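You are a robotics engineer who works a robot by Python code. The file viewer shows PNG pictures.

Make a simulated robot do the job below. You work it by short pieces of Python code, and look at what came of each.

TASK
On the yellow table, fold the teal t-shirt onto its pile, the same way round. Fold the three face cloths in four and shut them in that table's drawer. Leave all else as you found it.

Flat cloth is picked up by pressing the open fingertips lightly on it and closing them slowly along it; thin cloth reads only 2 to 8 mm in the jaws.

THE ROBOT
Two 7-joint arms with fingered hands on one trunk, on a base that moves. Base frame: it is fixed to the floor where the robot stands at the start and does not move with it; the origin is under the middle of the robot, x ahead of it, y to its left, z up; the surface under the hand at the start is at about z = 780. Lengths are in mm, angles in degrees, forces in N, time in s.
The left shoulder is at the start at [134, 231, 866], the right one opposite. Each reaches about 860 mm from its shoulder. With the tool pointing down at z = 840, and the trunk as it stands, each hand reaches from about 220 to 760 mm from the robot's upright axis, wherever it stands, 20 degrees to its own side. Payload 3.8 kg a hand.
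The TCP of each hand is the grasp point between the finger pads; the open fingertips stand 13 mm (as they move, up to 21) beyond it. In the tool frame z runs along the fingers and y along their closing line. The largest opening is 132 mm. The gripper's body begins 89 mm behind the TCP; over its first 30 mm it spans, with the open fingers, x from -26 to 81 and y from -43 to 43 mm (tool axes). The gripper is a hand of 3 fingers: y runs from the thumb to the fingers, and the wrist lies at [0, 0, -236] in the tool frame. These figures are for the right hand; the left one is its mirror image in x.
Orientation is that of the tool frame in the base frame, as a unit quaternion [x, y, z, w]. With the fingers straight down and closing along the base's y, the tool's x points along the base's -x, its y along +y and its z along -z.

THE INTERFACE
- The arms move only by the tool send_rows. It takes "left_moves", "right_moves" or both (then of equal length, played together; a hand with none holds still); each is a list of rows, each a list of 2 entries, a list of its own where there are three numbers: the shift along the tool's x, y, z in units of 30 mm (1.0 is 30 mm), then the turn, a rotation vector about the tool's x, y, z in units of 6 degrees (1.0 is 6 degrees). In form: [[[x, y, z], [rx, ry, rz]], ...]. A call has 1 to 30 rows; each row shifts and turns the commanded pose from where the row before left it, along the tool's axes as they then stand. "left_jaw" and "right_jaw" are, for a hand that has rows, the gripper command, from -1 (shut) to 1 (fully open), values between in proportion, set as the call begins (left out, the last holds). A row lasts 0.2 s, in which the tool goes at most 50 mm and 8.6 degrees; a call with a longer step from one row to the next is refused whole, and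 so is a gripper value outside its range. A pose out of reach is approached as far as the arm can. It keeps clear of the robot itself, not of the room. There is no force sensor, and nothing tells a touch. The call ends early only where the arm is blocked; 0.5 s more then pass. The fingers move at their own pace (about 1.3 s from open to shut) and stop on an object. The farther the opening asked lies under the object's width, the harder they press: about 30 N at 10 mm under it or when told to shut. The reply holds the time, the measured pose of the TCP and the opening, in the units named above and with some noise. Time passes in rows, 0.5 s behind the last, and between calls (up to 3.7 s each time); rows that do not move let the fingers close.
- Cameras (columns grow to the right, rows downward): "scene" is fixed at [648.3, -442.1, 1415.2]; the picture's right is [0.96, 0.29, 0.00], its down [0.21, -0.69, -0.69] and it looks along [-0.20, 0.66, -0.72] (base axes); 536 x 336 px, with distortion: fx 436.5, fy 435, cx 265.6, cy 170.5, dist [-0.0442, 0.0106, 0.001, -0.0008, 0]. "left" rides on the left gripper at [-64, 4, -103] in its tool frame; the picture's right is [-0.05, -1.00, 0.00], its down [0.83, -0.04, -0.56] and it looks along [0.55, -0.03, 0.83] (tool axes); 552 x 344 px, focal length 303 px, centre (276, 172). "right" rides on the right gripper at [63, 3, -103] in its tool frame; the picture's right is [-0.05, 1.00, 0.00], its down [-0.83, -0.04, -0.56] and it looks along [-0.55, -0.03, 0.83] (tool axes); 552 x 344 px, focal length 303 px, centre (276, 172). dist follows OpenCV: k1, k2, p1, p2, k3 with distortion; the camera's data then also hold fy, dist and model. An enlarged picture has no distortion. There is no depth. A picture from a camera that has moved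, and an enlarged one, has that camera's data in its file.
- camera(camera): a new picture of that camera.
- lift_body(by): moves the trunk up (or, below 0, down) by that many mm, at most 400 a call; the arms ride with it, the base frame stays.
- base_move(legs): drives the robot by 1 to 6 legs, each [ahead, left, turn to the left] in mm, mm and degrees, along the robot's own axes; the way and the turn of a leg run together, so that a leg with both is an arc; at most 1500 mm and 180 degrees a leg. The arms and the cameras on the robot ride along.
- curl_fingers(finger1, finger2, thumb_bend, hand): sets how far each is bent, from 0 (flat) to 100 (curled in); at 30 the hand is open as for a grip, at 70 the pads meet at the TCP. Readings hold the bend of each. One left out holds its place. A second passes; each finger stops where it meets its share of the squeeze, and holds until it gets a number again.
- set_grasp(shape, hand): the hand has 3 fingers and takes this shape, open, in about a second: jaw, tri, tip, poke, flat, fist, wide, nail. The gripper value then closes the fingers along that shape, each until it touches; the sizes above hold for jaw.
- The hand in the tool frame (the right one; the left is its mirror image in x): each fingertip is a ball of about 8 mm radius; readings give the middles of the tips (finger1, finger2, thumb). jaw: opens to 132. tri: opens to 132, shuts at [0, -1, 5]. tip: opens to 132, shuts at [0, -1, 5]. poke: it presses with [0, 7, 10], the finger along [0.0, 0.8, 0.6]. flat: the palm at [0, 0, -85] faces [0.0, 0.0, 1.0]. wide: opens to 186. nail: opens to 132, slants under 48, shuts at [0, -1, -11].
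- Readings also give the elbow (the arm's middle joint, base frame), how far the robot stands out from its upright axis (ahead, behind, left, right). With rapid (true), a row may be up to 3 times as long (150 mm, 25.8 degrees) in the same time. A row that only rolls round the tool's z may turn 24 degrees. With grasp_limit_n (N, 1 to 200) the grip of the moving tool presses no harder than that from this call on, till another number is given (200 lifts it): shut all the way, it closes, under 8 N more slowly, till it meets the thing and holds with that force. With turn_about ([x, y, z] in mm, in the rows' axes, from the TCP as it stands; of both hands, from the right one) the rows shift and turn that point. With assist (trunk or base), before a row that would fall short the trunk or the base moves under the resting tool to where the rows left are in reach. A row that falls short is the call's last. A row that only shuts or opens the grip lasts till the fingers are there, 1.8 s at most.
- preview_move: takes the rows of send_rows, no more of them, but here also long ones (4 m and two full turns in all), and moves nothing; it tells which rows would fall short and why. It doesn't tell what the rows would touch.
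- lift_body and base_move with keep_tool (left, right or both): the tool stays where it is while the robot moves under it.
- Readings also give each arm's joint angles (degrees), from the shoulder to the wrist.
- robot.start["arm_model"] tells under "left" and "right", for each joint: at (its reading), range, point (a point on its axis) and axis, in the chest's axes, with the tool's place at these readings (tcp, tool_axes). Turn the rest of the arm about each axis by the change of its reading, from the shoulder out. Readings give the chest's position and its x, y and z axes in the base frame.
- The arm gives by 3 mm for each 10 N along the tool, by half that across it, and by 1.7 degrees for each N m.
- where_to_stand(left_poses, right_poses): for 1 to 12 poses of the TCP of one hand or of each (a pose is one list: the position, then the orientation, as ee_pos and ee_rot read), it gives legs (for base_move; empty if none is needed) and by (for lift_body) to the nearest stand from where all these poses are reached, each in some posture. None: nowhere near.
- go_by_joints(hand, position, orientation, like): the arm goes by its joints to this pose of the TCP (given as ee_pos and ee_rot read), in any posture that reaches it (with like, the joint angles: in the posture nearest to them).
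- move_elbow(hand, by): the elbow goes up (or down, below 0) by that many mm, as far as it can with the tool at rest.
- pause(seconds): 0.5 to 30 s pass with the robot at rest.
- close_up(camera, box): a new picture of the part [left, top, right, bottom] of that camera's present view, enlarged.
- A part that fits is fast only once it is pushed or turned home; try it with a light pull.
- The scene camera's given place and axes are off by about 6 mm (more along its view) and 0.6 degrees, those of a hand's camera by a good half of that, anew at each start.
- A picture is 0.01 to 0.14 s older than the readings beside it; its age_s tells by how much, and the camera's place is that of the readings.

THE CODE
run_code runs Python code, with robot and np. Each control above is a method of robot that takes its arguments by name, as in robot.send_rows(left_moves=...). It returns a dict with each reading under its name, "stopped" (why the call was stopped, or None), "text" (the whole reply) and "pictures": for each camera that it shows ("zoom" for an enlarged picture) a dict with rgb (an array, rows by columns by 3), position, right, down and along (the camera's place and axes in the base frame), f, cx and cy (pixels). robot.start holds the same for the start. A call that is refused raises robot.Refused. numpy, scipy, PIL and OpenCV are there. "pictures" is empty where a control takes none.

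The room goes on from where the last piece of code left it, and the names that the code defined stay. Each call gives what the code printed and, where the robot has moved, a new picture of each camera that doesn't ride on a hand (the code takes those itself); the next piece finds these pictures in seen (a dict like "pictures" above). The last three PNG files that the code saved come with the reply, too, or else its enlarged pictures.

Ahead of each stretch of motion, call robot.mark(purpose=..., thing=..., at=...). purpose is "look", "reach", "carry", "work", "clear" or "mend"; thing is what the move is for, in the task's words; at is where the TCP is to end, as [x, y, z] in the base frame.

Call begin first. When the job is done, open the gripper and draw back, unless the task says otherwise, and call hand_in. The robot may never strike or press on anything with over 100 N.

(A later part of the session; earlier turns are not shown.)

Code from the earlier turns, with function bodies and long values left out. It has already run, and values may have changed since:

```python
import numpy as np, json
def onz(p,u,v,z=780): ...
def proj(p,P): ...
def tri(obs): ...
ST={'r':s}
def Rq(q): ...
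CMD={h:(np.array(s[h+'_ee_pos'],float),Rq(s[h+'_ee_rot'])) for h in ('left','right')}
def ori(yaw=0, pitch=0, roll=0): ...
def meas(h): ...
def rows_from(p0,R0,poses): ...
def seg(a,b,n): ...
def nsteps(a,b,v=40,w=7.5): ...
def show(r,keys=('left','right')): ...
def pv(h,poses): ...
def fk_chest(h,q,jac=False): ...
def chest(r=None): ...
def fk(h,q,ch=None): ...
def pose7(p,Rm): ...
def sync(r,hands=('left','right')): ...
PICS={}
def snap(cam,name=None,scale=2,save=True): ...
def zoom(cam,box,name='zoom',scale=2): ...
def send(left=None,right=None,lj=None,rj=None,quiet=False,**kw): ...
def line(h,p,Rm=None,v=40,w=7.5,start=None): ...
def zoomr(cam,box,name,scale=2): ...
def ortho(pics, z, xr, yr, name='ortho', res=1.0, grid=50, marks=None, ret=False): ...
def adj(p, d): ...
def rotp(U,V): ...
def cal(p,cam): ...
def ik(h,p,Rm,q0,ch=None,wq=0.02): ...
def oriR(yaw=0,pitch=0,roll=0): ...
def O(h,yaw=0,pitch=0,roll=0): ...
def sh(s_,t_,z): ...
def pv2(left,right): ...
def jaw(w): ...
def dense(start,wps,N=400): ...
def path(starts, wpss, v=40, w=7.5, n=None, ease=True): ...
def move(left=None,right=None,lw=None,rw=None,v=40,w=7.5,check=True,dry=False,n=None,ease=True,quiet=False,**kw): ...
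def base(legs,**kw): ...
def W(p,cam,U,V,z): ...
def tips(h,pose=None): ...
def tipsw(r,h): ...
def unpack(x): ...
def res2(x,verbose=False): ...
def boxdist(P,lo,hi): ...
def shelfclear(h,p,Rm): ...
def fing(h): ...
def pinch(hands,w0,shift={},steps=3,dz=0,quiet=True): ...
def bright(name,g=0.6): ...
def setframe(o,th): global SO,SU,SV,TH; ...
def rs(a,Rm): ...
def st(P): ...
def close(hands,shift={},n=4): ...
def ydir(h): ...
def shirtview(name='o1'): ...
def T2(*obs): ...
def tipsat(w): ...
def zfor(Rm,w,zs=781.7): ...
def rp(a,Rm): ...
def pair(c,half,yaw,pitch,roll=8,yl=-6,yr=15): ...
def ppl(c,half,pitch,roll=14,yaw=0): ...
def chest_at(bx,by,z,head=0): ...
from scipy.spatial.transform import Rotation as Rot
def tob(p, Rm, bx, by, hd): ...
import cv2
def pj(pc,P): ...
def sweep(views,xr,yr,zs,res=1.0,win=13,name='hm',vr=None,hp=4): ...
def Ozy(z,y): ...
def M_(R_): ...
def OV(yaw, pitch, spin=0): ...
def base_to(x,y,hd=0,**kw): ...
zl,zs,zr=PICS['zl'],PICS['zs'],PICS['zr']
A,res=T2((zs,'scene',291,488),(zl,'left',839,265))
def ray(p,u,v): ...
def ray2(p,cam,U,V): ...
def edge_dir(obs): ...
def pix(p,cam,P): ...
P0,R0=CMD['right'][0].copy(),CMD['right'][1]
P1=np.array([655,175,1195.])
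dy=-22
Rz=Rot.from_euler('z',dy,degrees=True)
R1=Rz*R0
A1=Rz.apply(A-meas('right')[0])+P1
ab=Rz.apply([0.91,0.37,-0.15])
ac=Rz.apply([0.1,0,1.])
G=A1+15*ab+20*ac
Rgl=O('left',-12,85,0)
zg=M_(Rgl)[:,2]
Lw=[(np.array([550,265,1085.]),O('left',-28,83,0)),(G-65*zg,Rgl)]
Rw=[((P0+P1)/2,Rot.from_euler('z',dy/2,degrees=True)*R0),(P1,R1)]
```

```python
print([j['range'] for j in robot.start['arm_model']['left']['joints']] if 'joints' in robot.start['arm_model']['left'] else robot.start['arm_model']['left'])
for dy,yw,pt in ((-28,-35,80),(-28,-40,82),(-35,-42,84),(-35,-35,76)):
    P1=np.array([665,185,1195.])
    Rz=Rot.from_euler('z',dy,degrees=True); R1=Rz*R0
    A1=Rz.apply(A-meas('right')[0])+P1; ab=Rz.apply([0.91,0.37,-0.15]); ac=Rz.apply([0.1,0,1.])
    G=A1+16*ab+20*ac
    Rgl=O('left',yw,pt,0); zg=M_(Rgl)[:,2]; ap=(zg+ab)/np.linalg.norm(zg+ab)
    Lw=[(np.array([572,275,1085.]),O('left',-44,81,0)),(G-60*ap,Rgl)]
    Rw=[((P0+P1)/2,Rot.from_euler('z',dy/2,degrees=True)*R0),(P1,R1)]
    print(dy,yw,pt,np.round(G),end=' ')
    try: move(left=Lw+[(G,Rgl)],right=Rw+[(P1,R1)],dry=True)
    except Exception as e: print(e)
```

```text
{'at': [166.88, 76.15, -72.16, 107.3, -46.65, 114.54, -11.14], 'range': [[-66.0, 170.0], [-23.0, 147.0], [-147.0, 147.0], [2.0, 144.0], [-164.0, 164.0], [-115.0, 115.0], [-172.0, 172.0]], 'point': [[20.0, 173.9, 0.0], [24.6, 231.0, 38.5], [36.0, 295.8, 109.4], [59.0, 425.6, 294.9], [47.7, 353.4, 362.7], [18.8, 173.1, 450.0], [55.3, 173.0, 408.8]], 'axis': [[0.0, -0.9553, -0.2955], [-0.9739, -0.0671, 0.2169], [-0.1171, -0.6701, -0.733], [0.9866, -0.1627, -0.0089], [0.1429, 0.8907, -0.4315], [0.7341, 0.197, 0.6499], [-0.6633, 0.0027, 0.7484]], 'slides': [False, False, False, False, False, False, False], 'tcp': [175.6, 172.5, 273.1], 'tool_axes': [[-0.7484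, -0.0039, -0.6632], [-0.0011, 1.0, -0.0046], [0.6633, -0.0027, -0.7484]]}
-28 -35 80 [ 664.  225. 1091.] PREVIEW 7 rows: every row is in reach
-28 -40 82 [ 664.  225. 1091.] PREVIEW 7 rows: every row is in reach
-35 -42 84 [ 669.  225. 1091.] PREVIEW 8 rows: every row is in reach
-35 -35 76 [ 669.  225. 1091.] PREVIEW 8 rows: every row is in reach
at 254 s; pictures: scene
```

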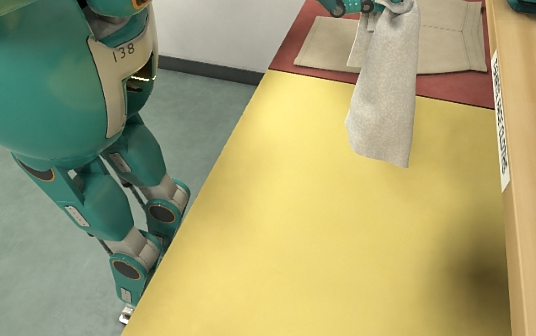

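```python
dy,yw,pt=-33,-38,83
P1=np.array([660,175,1195.])
Rz=Rot.from_euler('z',dy,degrees=True); R1=Rz*R0
A1=Rz.apply(A-meas('right')[0])+P1; ab=Rz.apply([0.91,0.37,-0.15]); ac=Rz.apply([0.1,0,1.])
G=A1+16*ab+20*ac
Rgl=O('left',yw,pt,0); zg=M_(Rgl)[:,2]; ap=(zg+ab)/np.linalg.norm(zg+ab)
Lw=[(np.array([580,270,1082.]),O('left',-43,81,0)),(G-62*ap,Rgl)]
Rw=[((P0+P1)/2,Rot.from_euler('z',dy/2,degrees=True)*R0),(P1,R1)]
r=move(left=Lw,right=Rw,lw=46,v=25,w=5)
print(A1,G)
snap('scene','s'); snap('left','l'); print(pix(PICS['s'],'scene',A1),pix(PICS['l'],'left',A1))
```

```text
t 256.1 stopped None base [77.4, 152.4, -0.1] chest [59.6, 149.7, 1182.8] trunk [-480.0, 2.0]
  left [ 606.1  240.6 1099.7] z [0.78, -0.61, -0.12] y [0.62, 0.79, 0.0] w 45.6 err [-0.3  0.2  0.1] 0.2 J [39.4, 54.0, -29.0, 126.4, -153.1, 36.4, -50.6] elb [263.8, 620.9, 1032.0]
  right [ 659.1  174.3 1194.6] z [0.82, -0.26, -0.5] y [0.48, -0.15, 0.87] w 0.0 err [-0.9 -0.7 -0.4] 0.3 J [117.6, 25.5, -80.7, 85.2, -127.0, 97.7, -81.2] elb [402.0, -56.0, 1321.0]
[ 645.1  219.  1073.3] [ 662.2  215.  1090.9]
[785.  54.] [538. 282.]
at 257 s; pictures: scene, s.png, l.png
```

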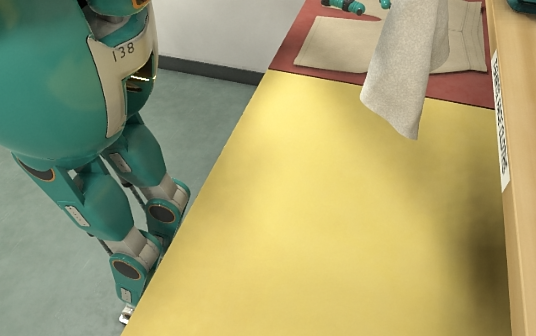

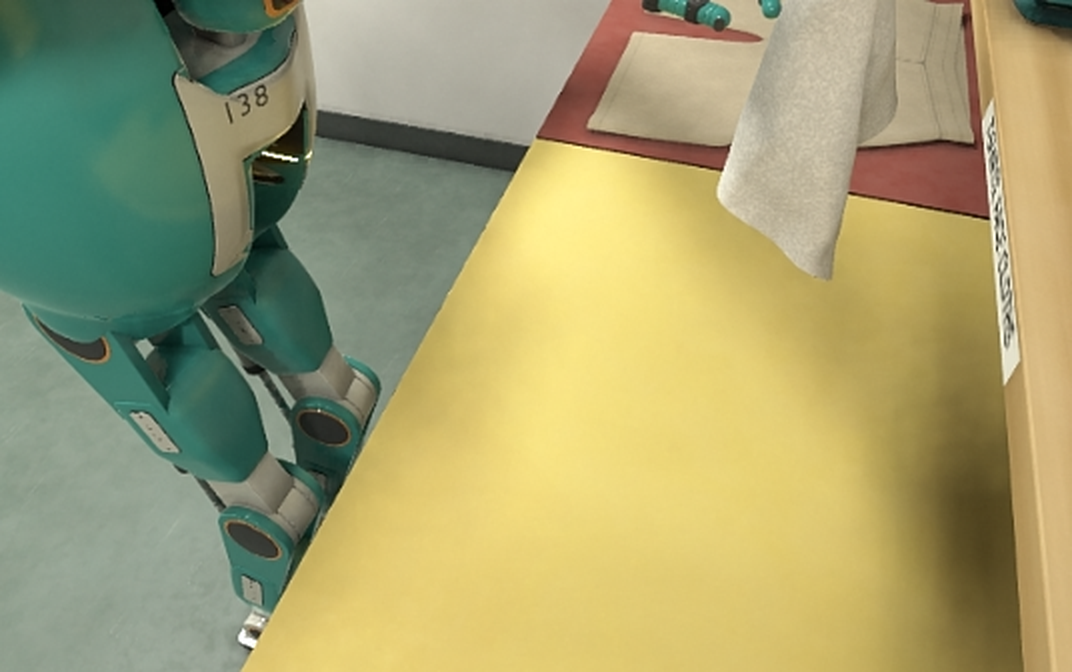

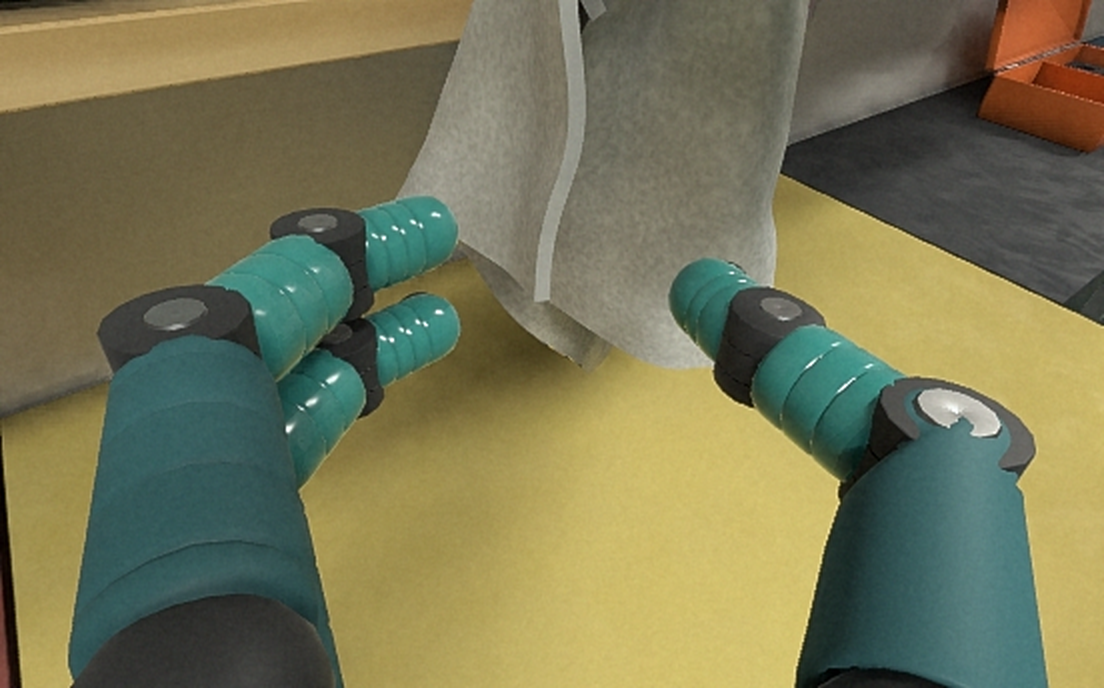

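```python
G2=G+[0,0,-3]
r=move(left=[(G2,Rgl)],v=22)
snap('left','l0')
r=send(left=[(G2,Rgl)],lj=-1)
print(fing('left'))
snap('left','l'); snap('right','r')
```

```text
t 259.9 stopped None base [77.4, 152.4, -0.1] chest [59.7, 149.7, 1182.8] trunk [-480.0, 2.0]
  left [ 661.2  214.8 1088. ] z [0.78, -0.61, -0.12] y [0.62, 0.79, 0.0] w 45.6 err [-1.  -0.2  0.1] 0.3 J [46.6, 47.6, -34.0, 113.7, -152.5, 32.6, -54.4] elb [302.1, 585.9, 1030.0]
t 262.0 stopped None base [77.4, 152.4, -0.1] chest [59.6, 149.8, 1182.8] trunk [-480.0, 2.0]
  left [ 661.1  214.8 1088.2] z [0.78, -0.61, -0.12] y [0.62, 0.79, 0.0] w 0.0 err [-1.1 -0.2  0.3] 0.3 J [46.6, 47.5, -34.0, 113.7, -152.6, 32.7, -54.4] elb [302.0, 586.0, 1029.0]
([[-12.1, 7.9, 7.6], [12.3, 10.7, 6.1], [0.6, -9.1, 6.2]], [69.0, 68.0, 70.0])
at 263 s; pictures: scene, l0.png, l.png, r.png
```

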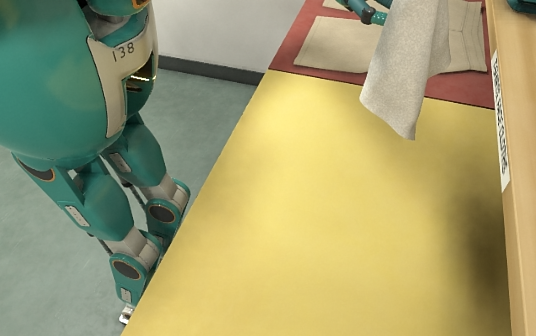

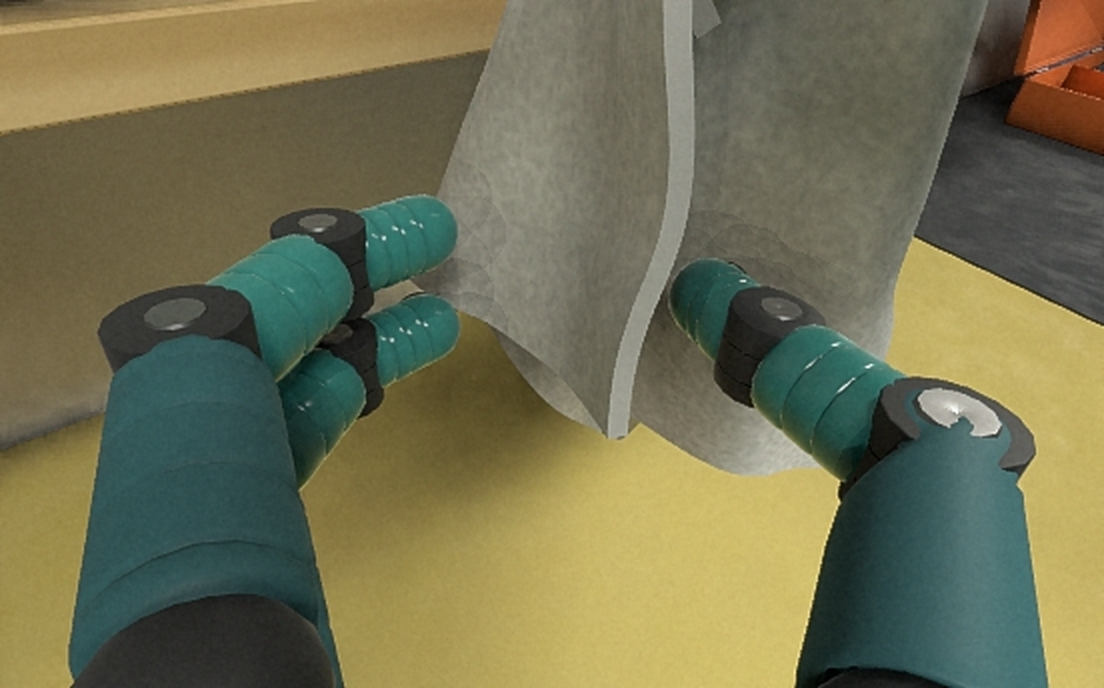

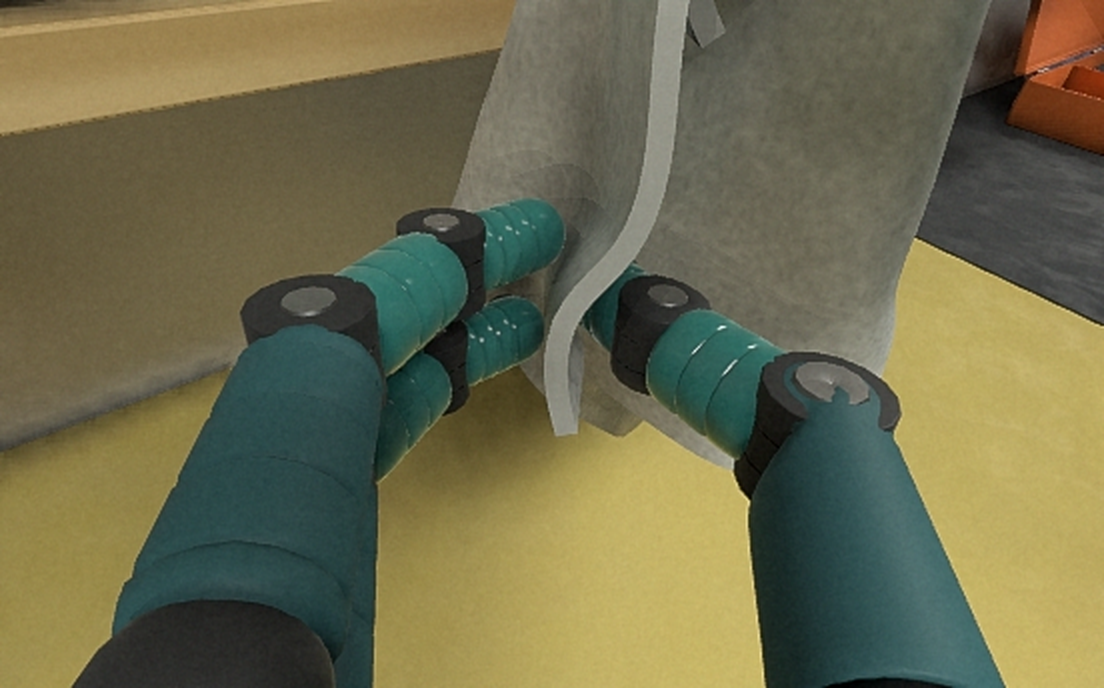

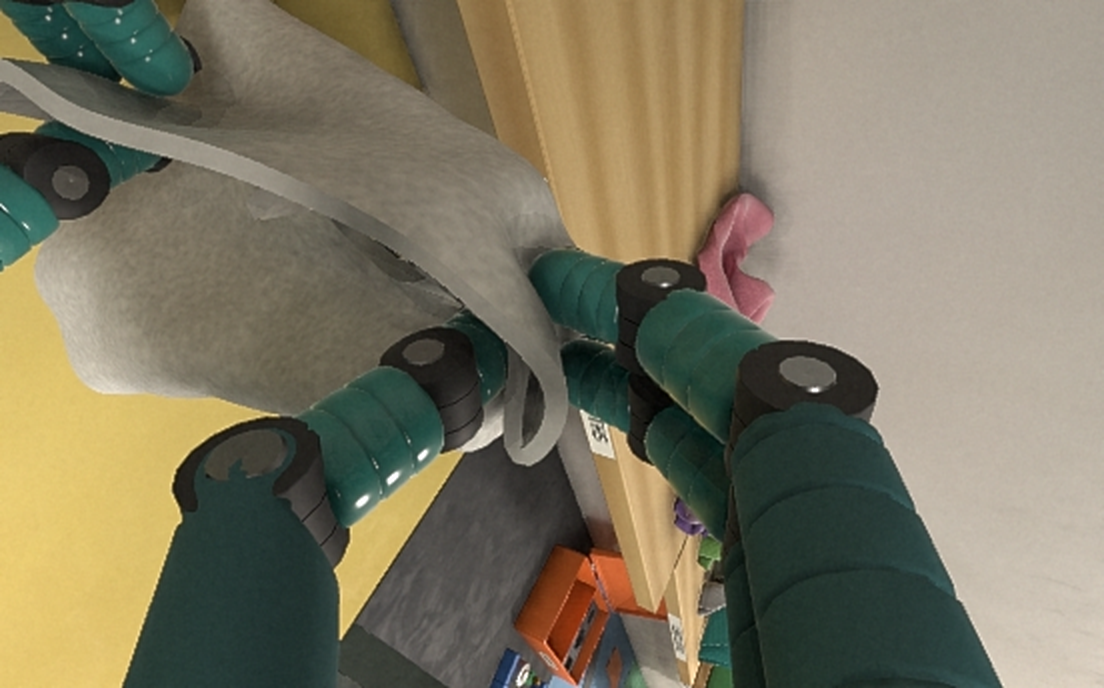

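```python
robot.mark(purpose='work',thing='the white face cloth',at=[645,135,1280])
def slerp(Ra,Rb,t): return Ra*Rot.from_rotvec((Ra.inv()*Rb).as_rotvec()*t)
def OH(h,yaw,pitch,spin=0):
    # like OV for either hand: spin 0 = thumb below (camera inner), spin 90 = camera on top
    return OV(yaw,pitch,spin if h=='right' else -spin)
print(np.round(M_(OH('left',-38,83,90)),2),np.round(M_(Rgl),2),np.round(M_(OH('right',38,83,90))-M_(O('right',38,83,0)),2))
Lw=[(np.array([655,222,1150.]),OH('left',-36,72,50)),(np.array([650,190,1225.]),OH('left',-25,62,15)),(np.array([645,135,1275.]),OH('left',-5,60,0))]
Rw=[(np.array([655,122,1180.]),OH('right',15,66,30)),(np.array([650,100,1175.]),OH('right',30,72,60)),(np.array([645,95,1180.]),OH('right',36,78,85))]
move(left=Lw,right=Rw,dry=True)
```

```text
[[-0.1  0.6  0.8]
 [ 0.1  0.8 -0.6]
 [-1.   0.  -0.1]] [[-0.1  0.6  0.8]
 [ 0.1  0.8 -0.6]
 [-1.   0.  -0.1]] [[-0. -0. -0.]
 [ 0.  0. -0.]
 [-0.  0.  0.]]
PREVIEW 15 rows: every row is in reach
at 263 s; pictures: scene
```

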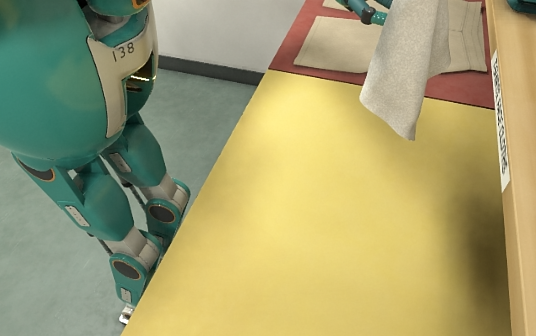

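```python
def spheres(h,p,R_,w=0):
    s=1 if h=='right' else -1
    pts=[([0,0,0],14),([0,32+w/3,-35],20),([0,-32-w/3,-35],16),([0,25,-70],28),([0,-25,-70],24),([0,0,-115],45),([0,0,-165],42),([0,0,-236],47),([63*s,3,-108],24),([40*s,0,-115],15)]
    return [(np.array(p)+R_.apply(q),rr) for q,rr in pts]
def handgap(L,Rr_,wl=0,wr=0):
    return min(np.linalg.norm(a-b)-ra-rb for a,ra in spheres('left',*L,wl) for b,rb in spheres('right',*Rr_,wr))
def pathgap(Lw,Rw,wl=0,wr=0):
    Ls=[CMD['left']]+Lw; Rs=[CMD['right']]+Rw; out=[]
    for i in range(len(Lw)):
        for t in (0.33,0.66,1):
            a=(Ls[i][0]*(1-t)+Ls[i+1][0]*t,slerp(Ls[i][1],Ls[i+1][1],t)); b=(Rs[i][0]*(1-t)+Rs[i+1][0]*t,slerp(Rs[i][1],Rs[i+1][1],t))
            out.append((round(handgap(a,b,wl,wr)),round(np.linalg.norm(a[0]-b[0]))))
    return out
print(round(handgap(CMD['left'],CMD['right'])),pathgap(Lw,Rw))
```

```text
42 [(29, 101), (30, 97), (46, 104), (41, 97), (42, 96), (48, 103), (38, 98), (32, 98), (32, 103)]
at 263 s; pictures: none, as the robot has not moved
```

```python
r=move(left=Lw,right=Rw,v=25)
snap('right','r0')
robot.mark(purpose='reach',thing='the next corner of the white face cloth',at=[630,90,1070])
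pR,RR=CMD['right']
r=send(right=[(pR,RR)]*2,rj=jaw(55))
r=move(right=[(pR-70*M_(RR)[:,2]+[0,-10,-10],OH('right',40,80,90)),(np.array([560,-5,1085.]),OH('right',45,82,90))],v=30)
snap('scene','s'); snap('right','r')
```

```text
t 266.5 stopped None base [77.4, 152.4, -0.1] chest [59.9, 149.9, 1182.5] trunk [-480.0, 2.0]
  left [ 643.8  134.9 1275.3] z [0.86, -0.08, -0.5] y [0.5, -0.05, 0.86] w 0.0 err [-1.2 -0.1  0.3] 0.3 J [115.4, 40.8, -67.1, 97.9, -124.1, 86.8, -102.6] elb [391.8, 442.0, 1334.9]
  right [ 644.2   94.9 1180.6] z [0.79, 0.58, -0.21] y [0.6, -0.79, 0.09] w 0.0 err [-0.8 -0.1  0.6] 0.1 J [74.2, 63.6, -52.2, 120.1, -147.3, 41.3, -34.7] elb [337.2, -310.9, 1179.8]
t 267.8 stopped None base [77.4, 152.4, -0.1] chest [59.9, 149.8, 1182.5] trunk [-480.0, 2.0]
  right [ 644.4   94.6 1180.5] z [0.79, 0.57, -0.21] y [0.6, -0.8, 0.09] w 56.2 err [-0.6 -0.4  0.5] 0.1 J [74.2, 63.6, -52.2, 120.1, -147.3, 41.3, -34.7] elb [337.2, -310.9, 1179.8]
t 270.0 stopped None base [77.4, 152.4, -0.1] chest [60.0, 149.8, 1182.5] trunk [-480.0, 2.0]
  right [ 559.1   -5.8 1084.4] z [0.7, 0.7, -0.14] y [0.71, -0.71, 0.0] w 55.8 err [-0.9 -0.8 -0.6] 0.3 J [29.5, 76.6, -28.2, 129.3, -142.5, 12.8, -50.6] elb [192.0, -391.9, 1112.8]
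at 270 s; pictures: scene, r0.png, s.png, r.png
```

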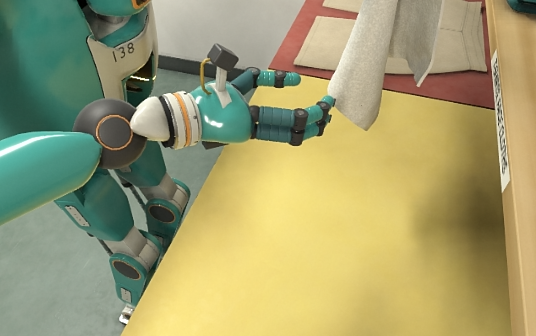

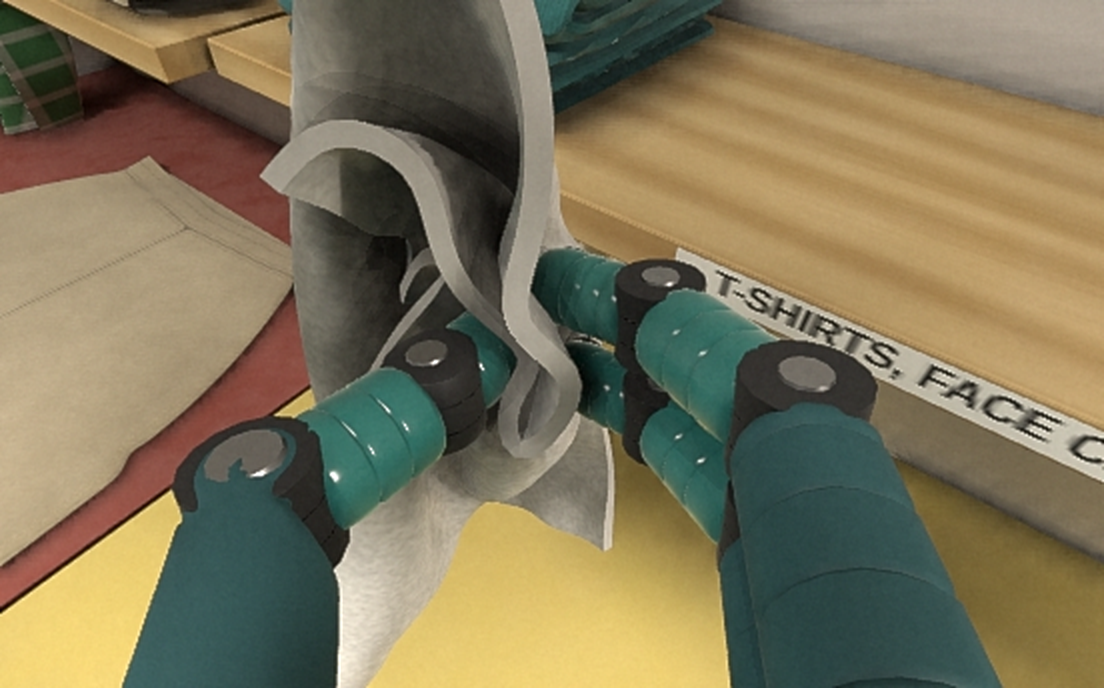

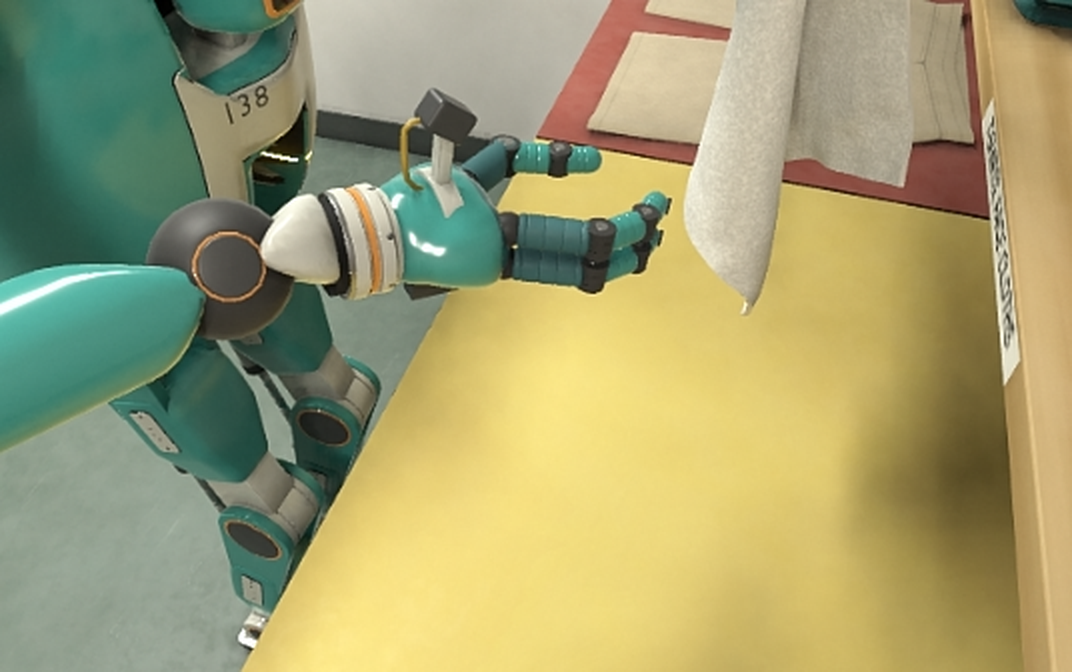

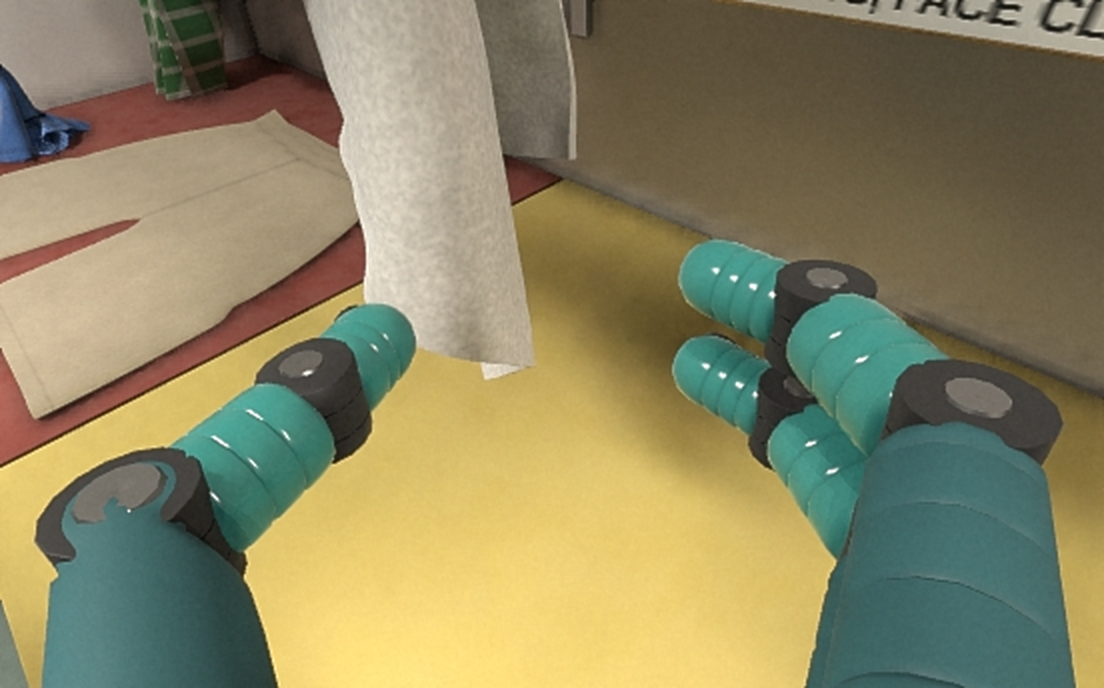

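```python
print('B',T2((PICS['s'],'scene',903,186),(PICS['r'],'right',575,158)))
print('D',T2((PICS['s'],'scene',745,313),(PICS['r'],'right',485,380)))
snap('left','l'); zoom('scene',[320,0,480,165],'zs'); zoom('right',[130,0,330,200],'zr')
```

```text
B (array([ 757.2,  170.4, 1005.2]), [1.165754536461848, 1.1657545364620203])
D (array([665. , 168.1, 858.7]), [14.193690963804363, 14.193690963804407])
at 275 s; pictures: l.png, zs.png, zr.png
```

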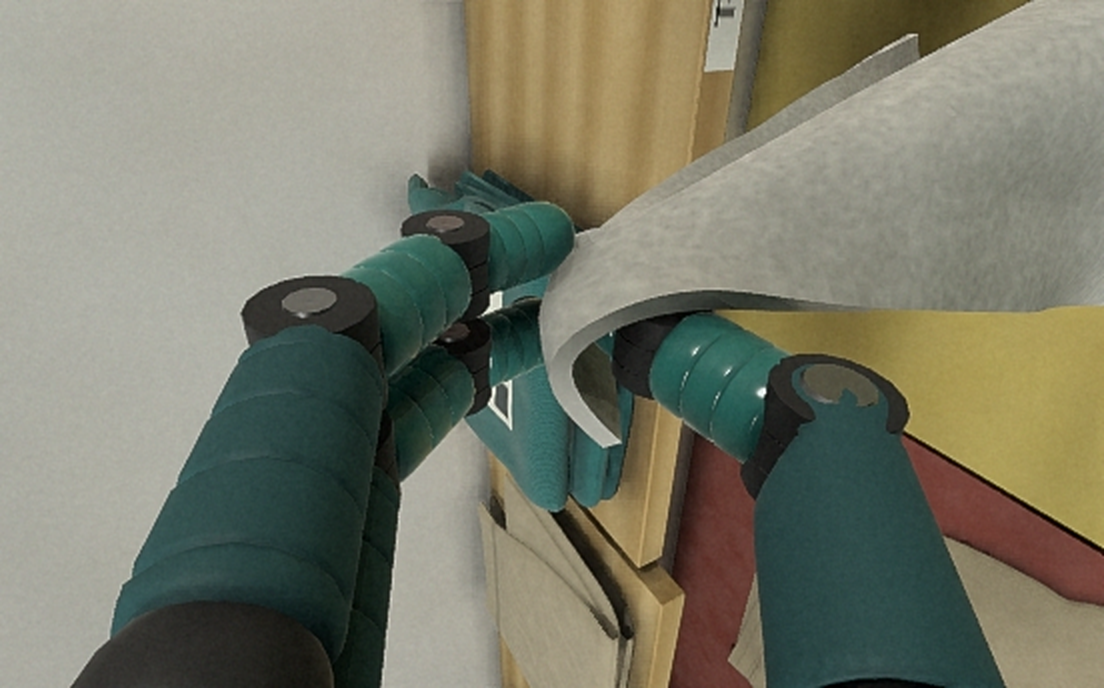

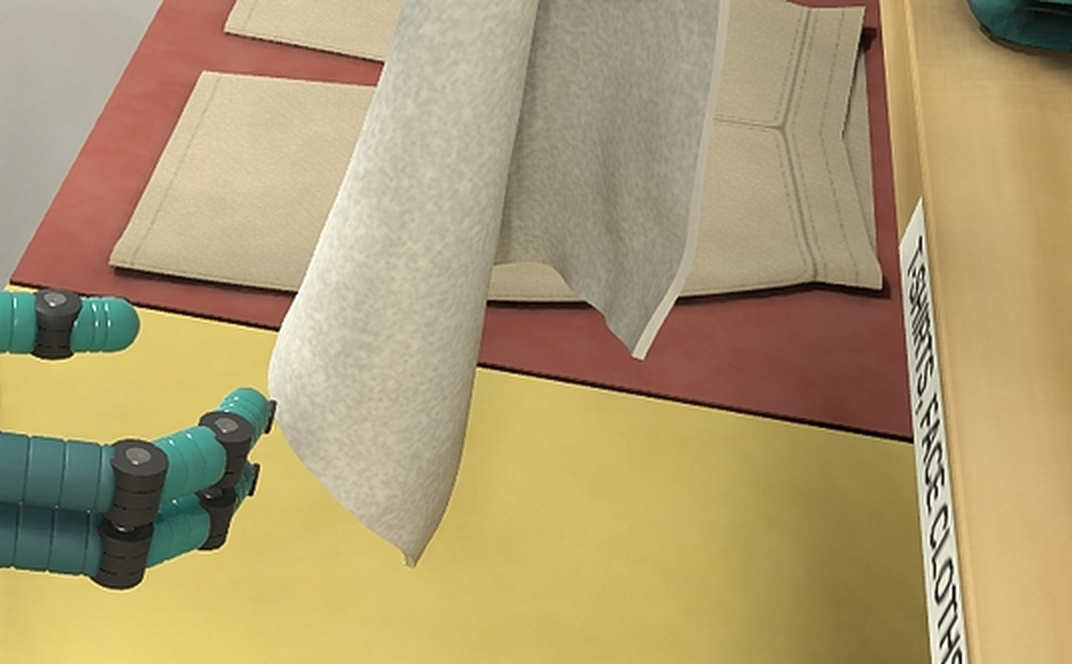

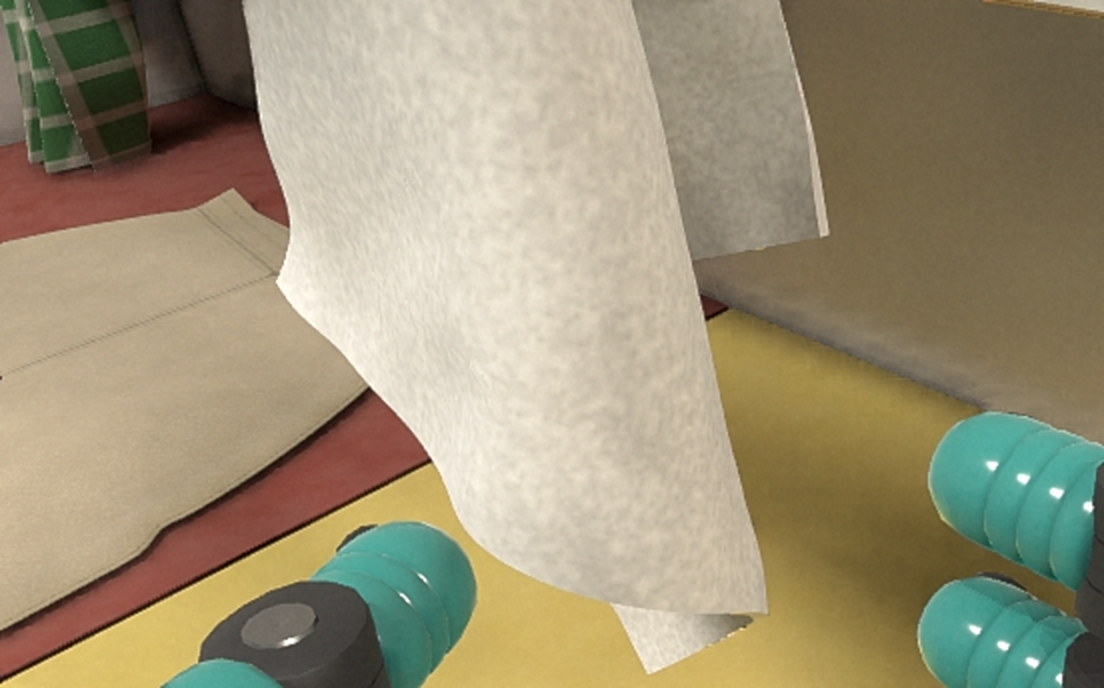

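```python
zs,zr=PICS['zs'],PICS['zr']
B,res=T2((zs,'scene',640,357),(zr,'right',826,235),(PICS['l'],'left',912,36)); print(B,res)
bd,ang=edge_dir([(zs,'scene',636,355,580,295),(zr,'right',822,235,740,251)]); print('BD',bd,ang)
ba,ang=edge_dir([(zs,'scene',640,357,690,255),(zr,'right',826,235,812,140),(PICS['l'],'left',912,36,820,88)]); print('BA',ba,ang)
P0,R0=meas('left')[0],CMD['left'][1]
for dy in (-70,-80):
    P1=np.array([570,215,1295.]); Rz=Rot.from_euler('z',dy,degrees=True); R1=Rz*R0
    B1=Rz.apply(B-P0)+P1; print(dy,B1,Rz.apply(bd),np.degrees(np.arctan2(*Rz.apply(bd)[[1,0]])))
    Lw=[((P0+P1)/2,Rot.from_euler('z',dy/2,degrees=True)*R0),(P1,R1)]
    move(left=Lw,dry=True)
```

```text
[ 712.5   94.1 1057.5] [2.813144162719775, 6.253844371271433, 8.058487872796762]
BD [-0.2  0.9 -0.3] 27
BA [0.2 0.4 0.9] 39
-70 [ 555.5  136.8 1078. ] [ 0.8  0.5 -0.3] 32.85809017299818
PREVIEW 11 rows: left hand would fall short: row 9, 10, 11 (row 9: joint 7 at its end (1 is at the shoulder); short by 10.0 mm and 6.0 degrees; another posture of the arm reaches the last pose; with assist the robot looks for a place from which the rows are in reach)
-80 [ 542.1  140.5 1078. ] [ 0.9  0.4 -0.3] 22.858090172998182
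PREVIEW 12 rows: left hand would fall short: row 9, 10, 11, 12 (row 9: joint 7 at its end (1 is at the shoulder); short by 9.0 mm and 7.0 degrees; another posture of the arm reaches the last pose; with assist the robot looks for a place from which the rows are in reach)
at 279 s; pictures: scene
```

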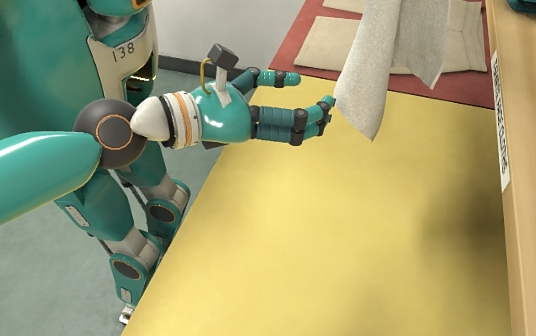

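```python
snap('scene','s'); snap('right','r'); snap('left','l')
print(ST['r']['t'],[PICS[k]['age_s'] for k in 'srl'])
```

```text
270.0 [0.11, 0.108, 0.087]
at 284 s; pictures: s.png, r.png, l.png
```

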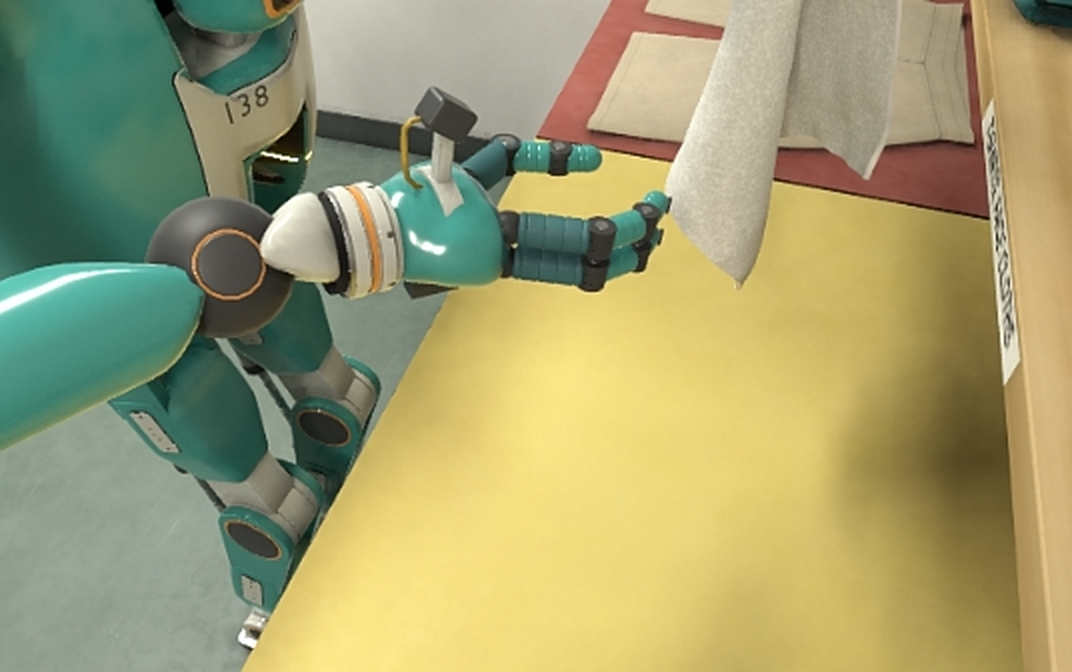

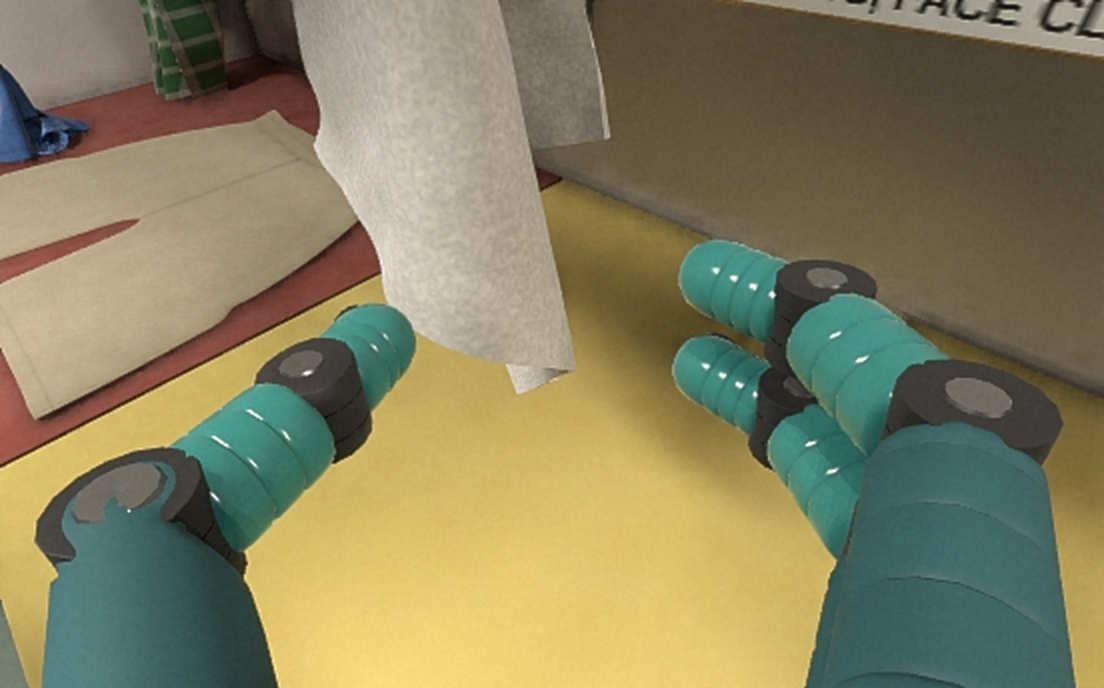

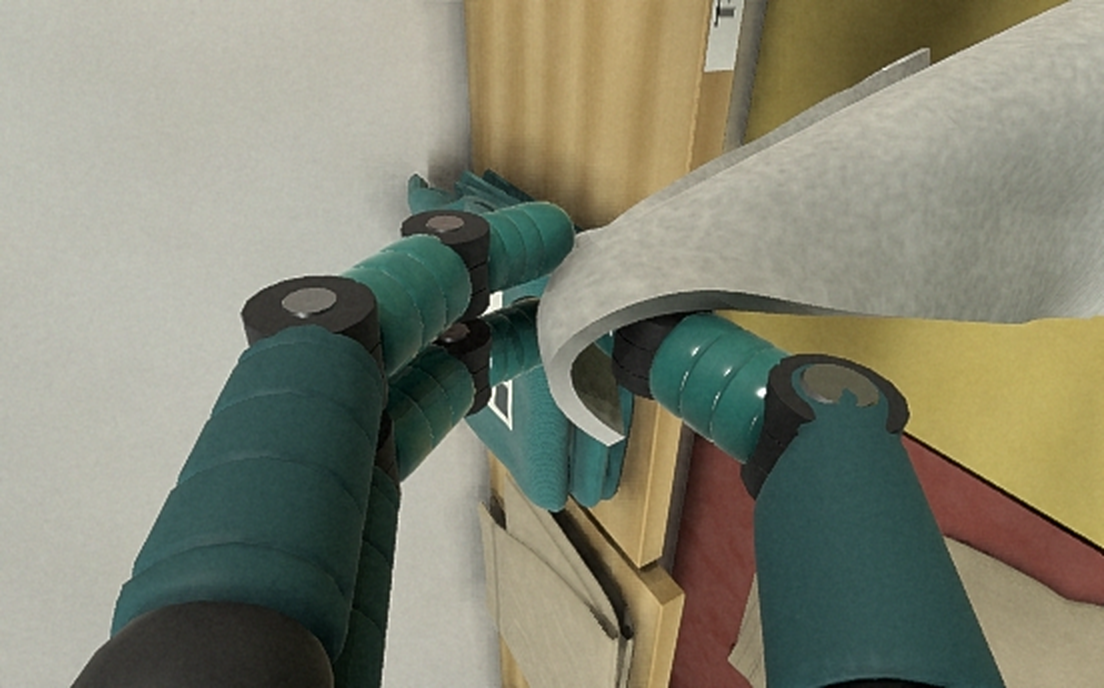

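```python
S,Rc,Lc=PICS['s'],PICS['r'],PICS['l']
print(T2((S,'scene',867,179),(Rc,'right',608,138),(Lc,'left',925,49)))
print(T2((S,'scene',867,179),(Rc,'right',608,138)),T2((Rc,'right',608,138),(Lc,'left',925,49)),T2((S,'scene',867,179),(Lc,'left',925,49)))
print(edge_dir([(S,'scene',865,178,835,150),(Rc,'right',606,138,535,149)]))
print('D',T2((S,'scene',739,289),(Rc,'right',520,393)))
```

```text
(array([ 716.5,  101.5, 1050.9]), [3.641052079372749, 6.455238267558535, 4.917907889030077])
(array([ 721.3,  113.7, 1044.2]), [0.6693474750301363, 0.6693474750300512]) (array([ 712.4,   99.7, 1052.5]), [5.208390276809336, 5.208390276809449]) (array([ 717.6,   97. , 1055. ]), [1.6325811151218699, 1.6325811151216623])
(array([-0.3,  0.9, -0.3]), 22)
D (array([650.4, 117.7, 912.1]), [0.7731894737951194, 0.773189473794993])
at 284 s; pictures: none, as the robot has not moved
```

```python
B=np.array([716,100,1052.]); bd=np.array([-0.3,0.9,-0.3]); ba=(meas('left')[0]-B); ba/=np.linalg.norm(ba)
P0,R0=meas('left')[0],CMD['left'][1]; dy=-48
P1=np.array([625,195,1290.]); Rz=Rot.from_euler('z',dy,degrees=True); R1=Rz*R0
B1=Rz.apply(B-P0)+P1; bd1=Rz.apply(bd); ba1=Rz.apply(ba); G=B1+16*bd1+21*ba1
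Rgr=OH('right',58,80,90); zg=M_(Rgr)[:,2]
print(B1,bd1,ba1,G)
Lw=[((P0+P1)/2,Rot.from_euler('z',dy/2,degrees=True)*R0),(P1,R1)]
Rw=[(np.array([580,10,1088.]),OH('right',52,81,90)),(G-75*zg,Rgr)]
move(left=Lw+[(P1,R1)],right=Rw+[(G,Rgr)],dry=True)
r=move(left=Lw,right=Rw,rw=44,v=20,w=4.5)
snap('scene','s'); snap('right','r'); print(pix(PICS['s'],'scene',B1),pix(PICS['r'],'right',B1))
```

```text
[ 647.5  118.4 1067.5] [ 0.5  0.8 -0.3] [-0.1  0.3  0.9] [ 653.   138.4 1082.5]
PREVIEW 10 rows: every row is in reach
t 290.4 stopped None base [77.4, 152.4, -0.1] chest [59.9, 149.8, 1182.5] trunk [-480.0, 2.0]
  left [ 624.4  194.7 1290.4] z [0.52, -0.69, -0.5] y [0.3, -0.4, 0.87] w 0.0 err [-0.6 -0.3  0.4] 0.1 J [96.4, 63.3, -49.6, 98.2, -82.8, 55.5, -170.2] elb [350.1, 580.1, 1276.0]
  right [ 613.6   75.5 1095.9] z [0.52, 0.84, -0.17] y [0.85, -0.53, -0.0] w 43.7 err [-0.3 -0.3  0.4] 0.3 J [76.6, 74.2, -76.1, 112.4, -133.9, -4.3, -48.1] elb [301.0, -343.1, 1203.9]
[772. 129.] [571. 280.]
at 291 s; pictures: scene, s.png, r.png
```

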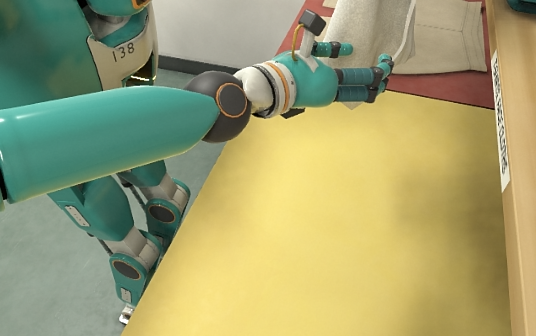

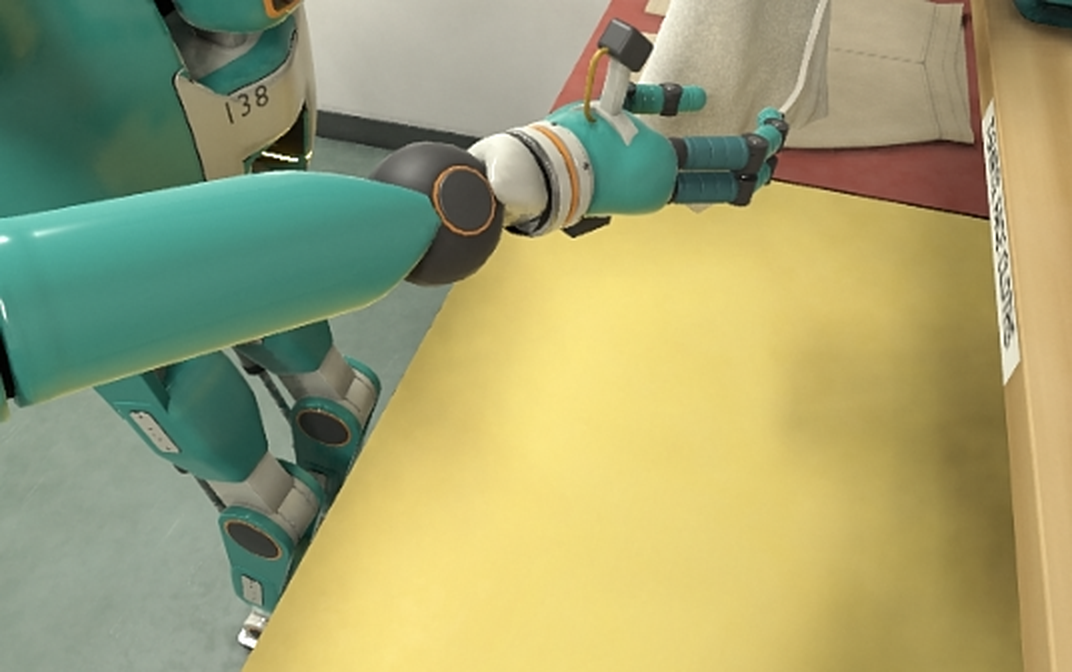

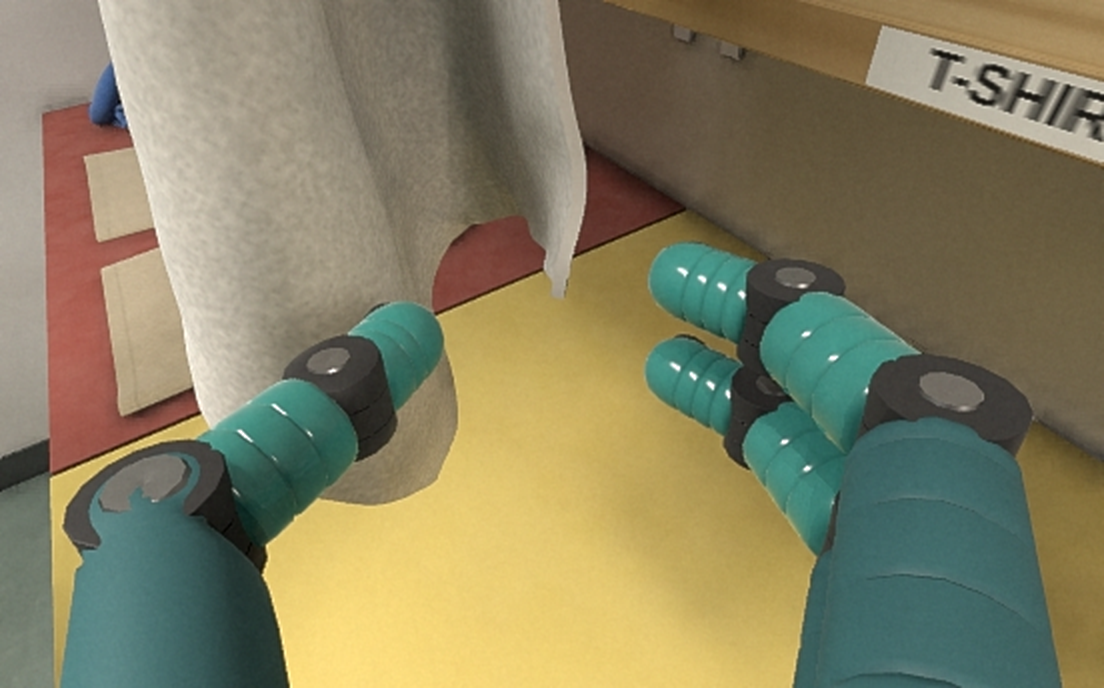

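```python
R_a=PICS['r']
G2=G+[0,0,-3]
r=move(right=[(G2,Rgr)],v=22)
snap('right','r'); print(pix(PICS['r'],'right',B1))
```

```text
t 296.1 stopped None base [77.4, 152.4, -0.1] chest [59.9, 149.8, 1182.6] trunk [-480.0, 2.0]
  right [ 652.2  138.7 1079.3] z [0.52, 0.84, -0.17] y [0.85, -0.53, -0.0] w 43.7 err [-0.8  0.3 -0.2] 0.3 J [76.7, 60.2, -73.6, 102.5, -134.1, 0.6, -50.6] elb [351.0, -294.1, 1171.0]
[584. 439.]
at 296 s; pictures: scene, r.png
```

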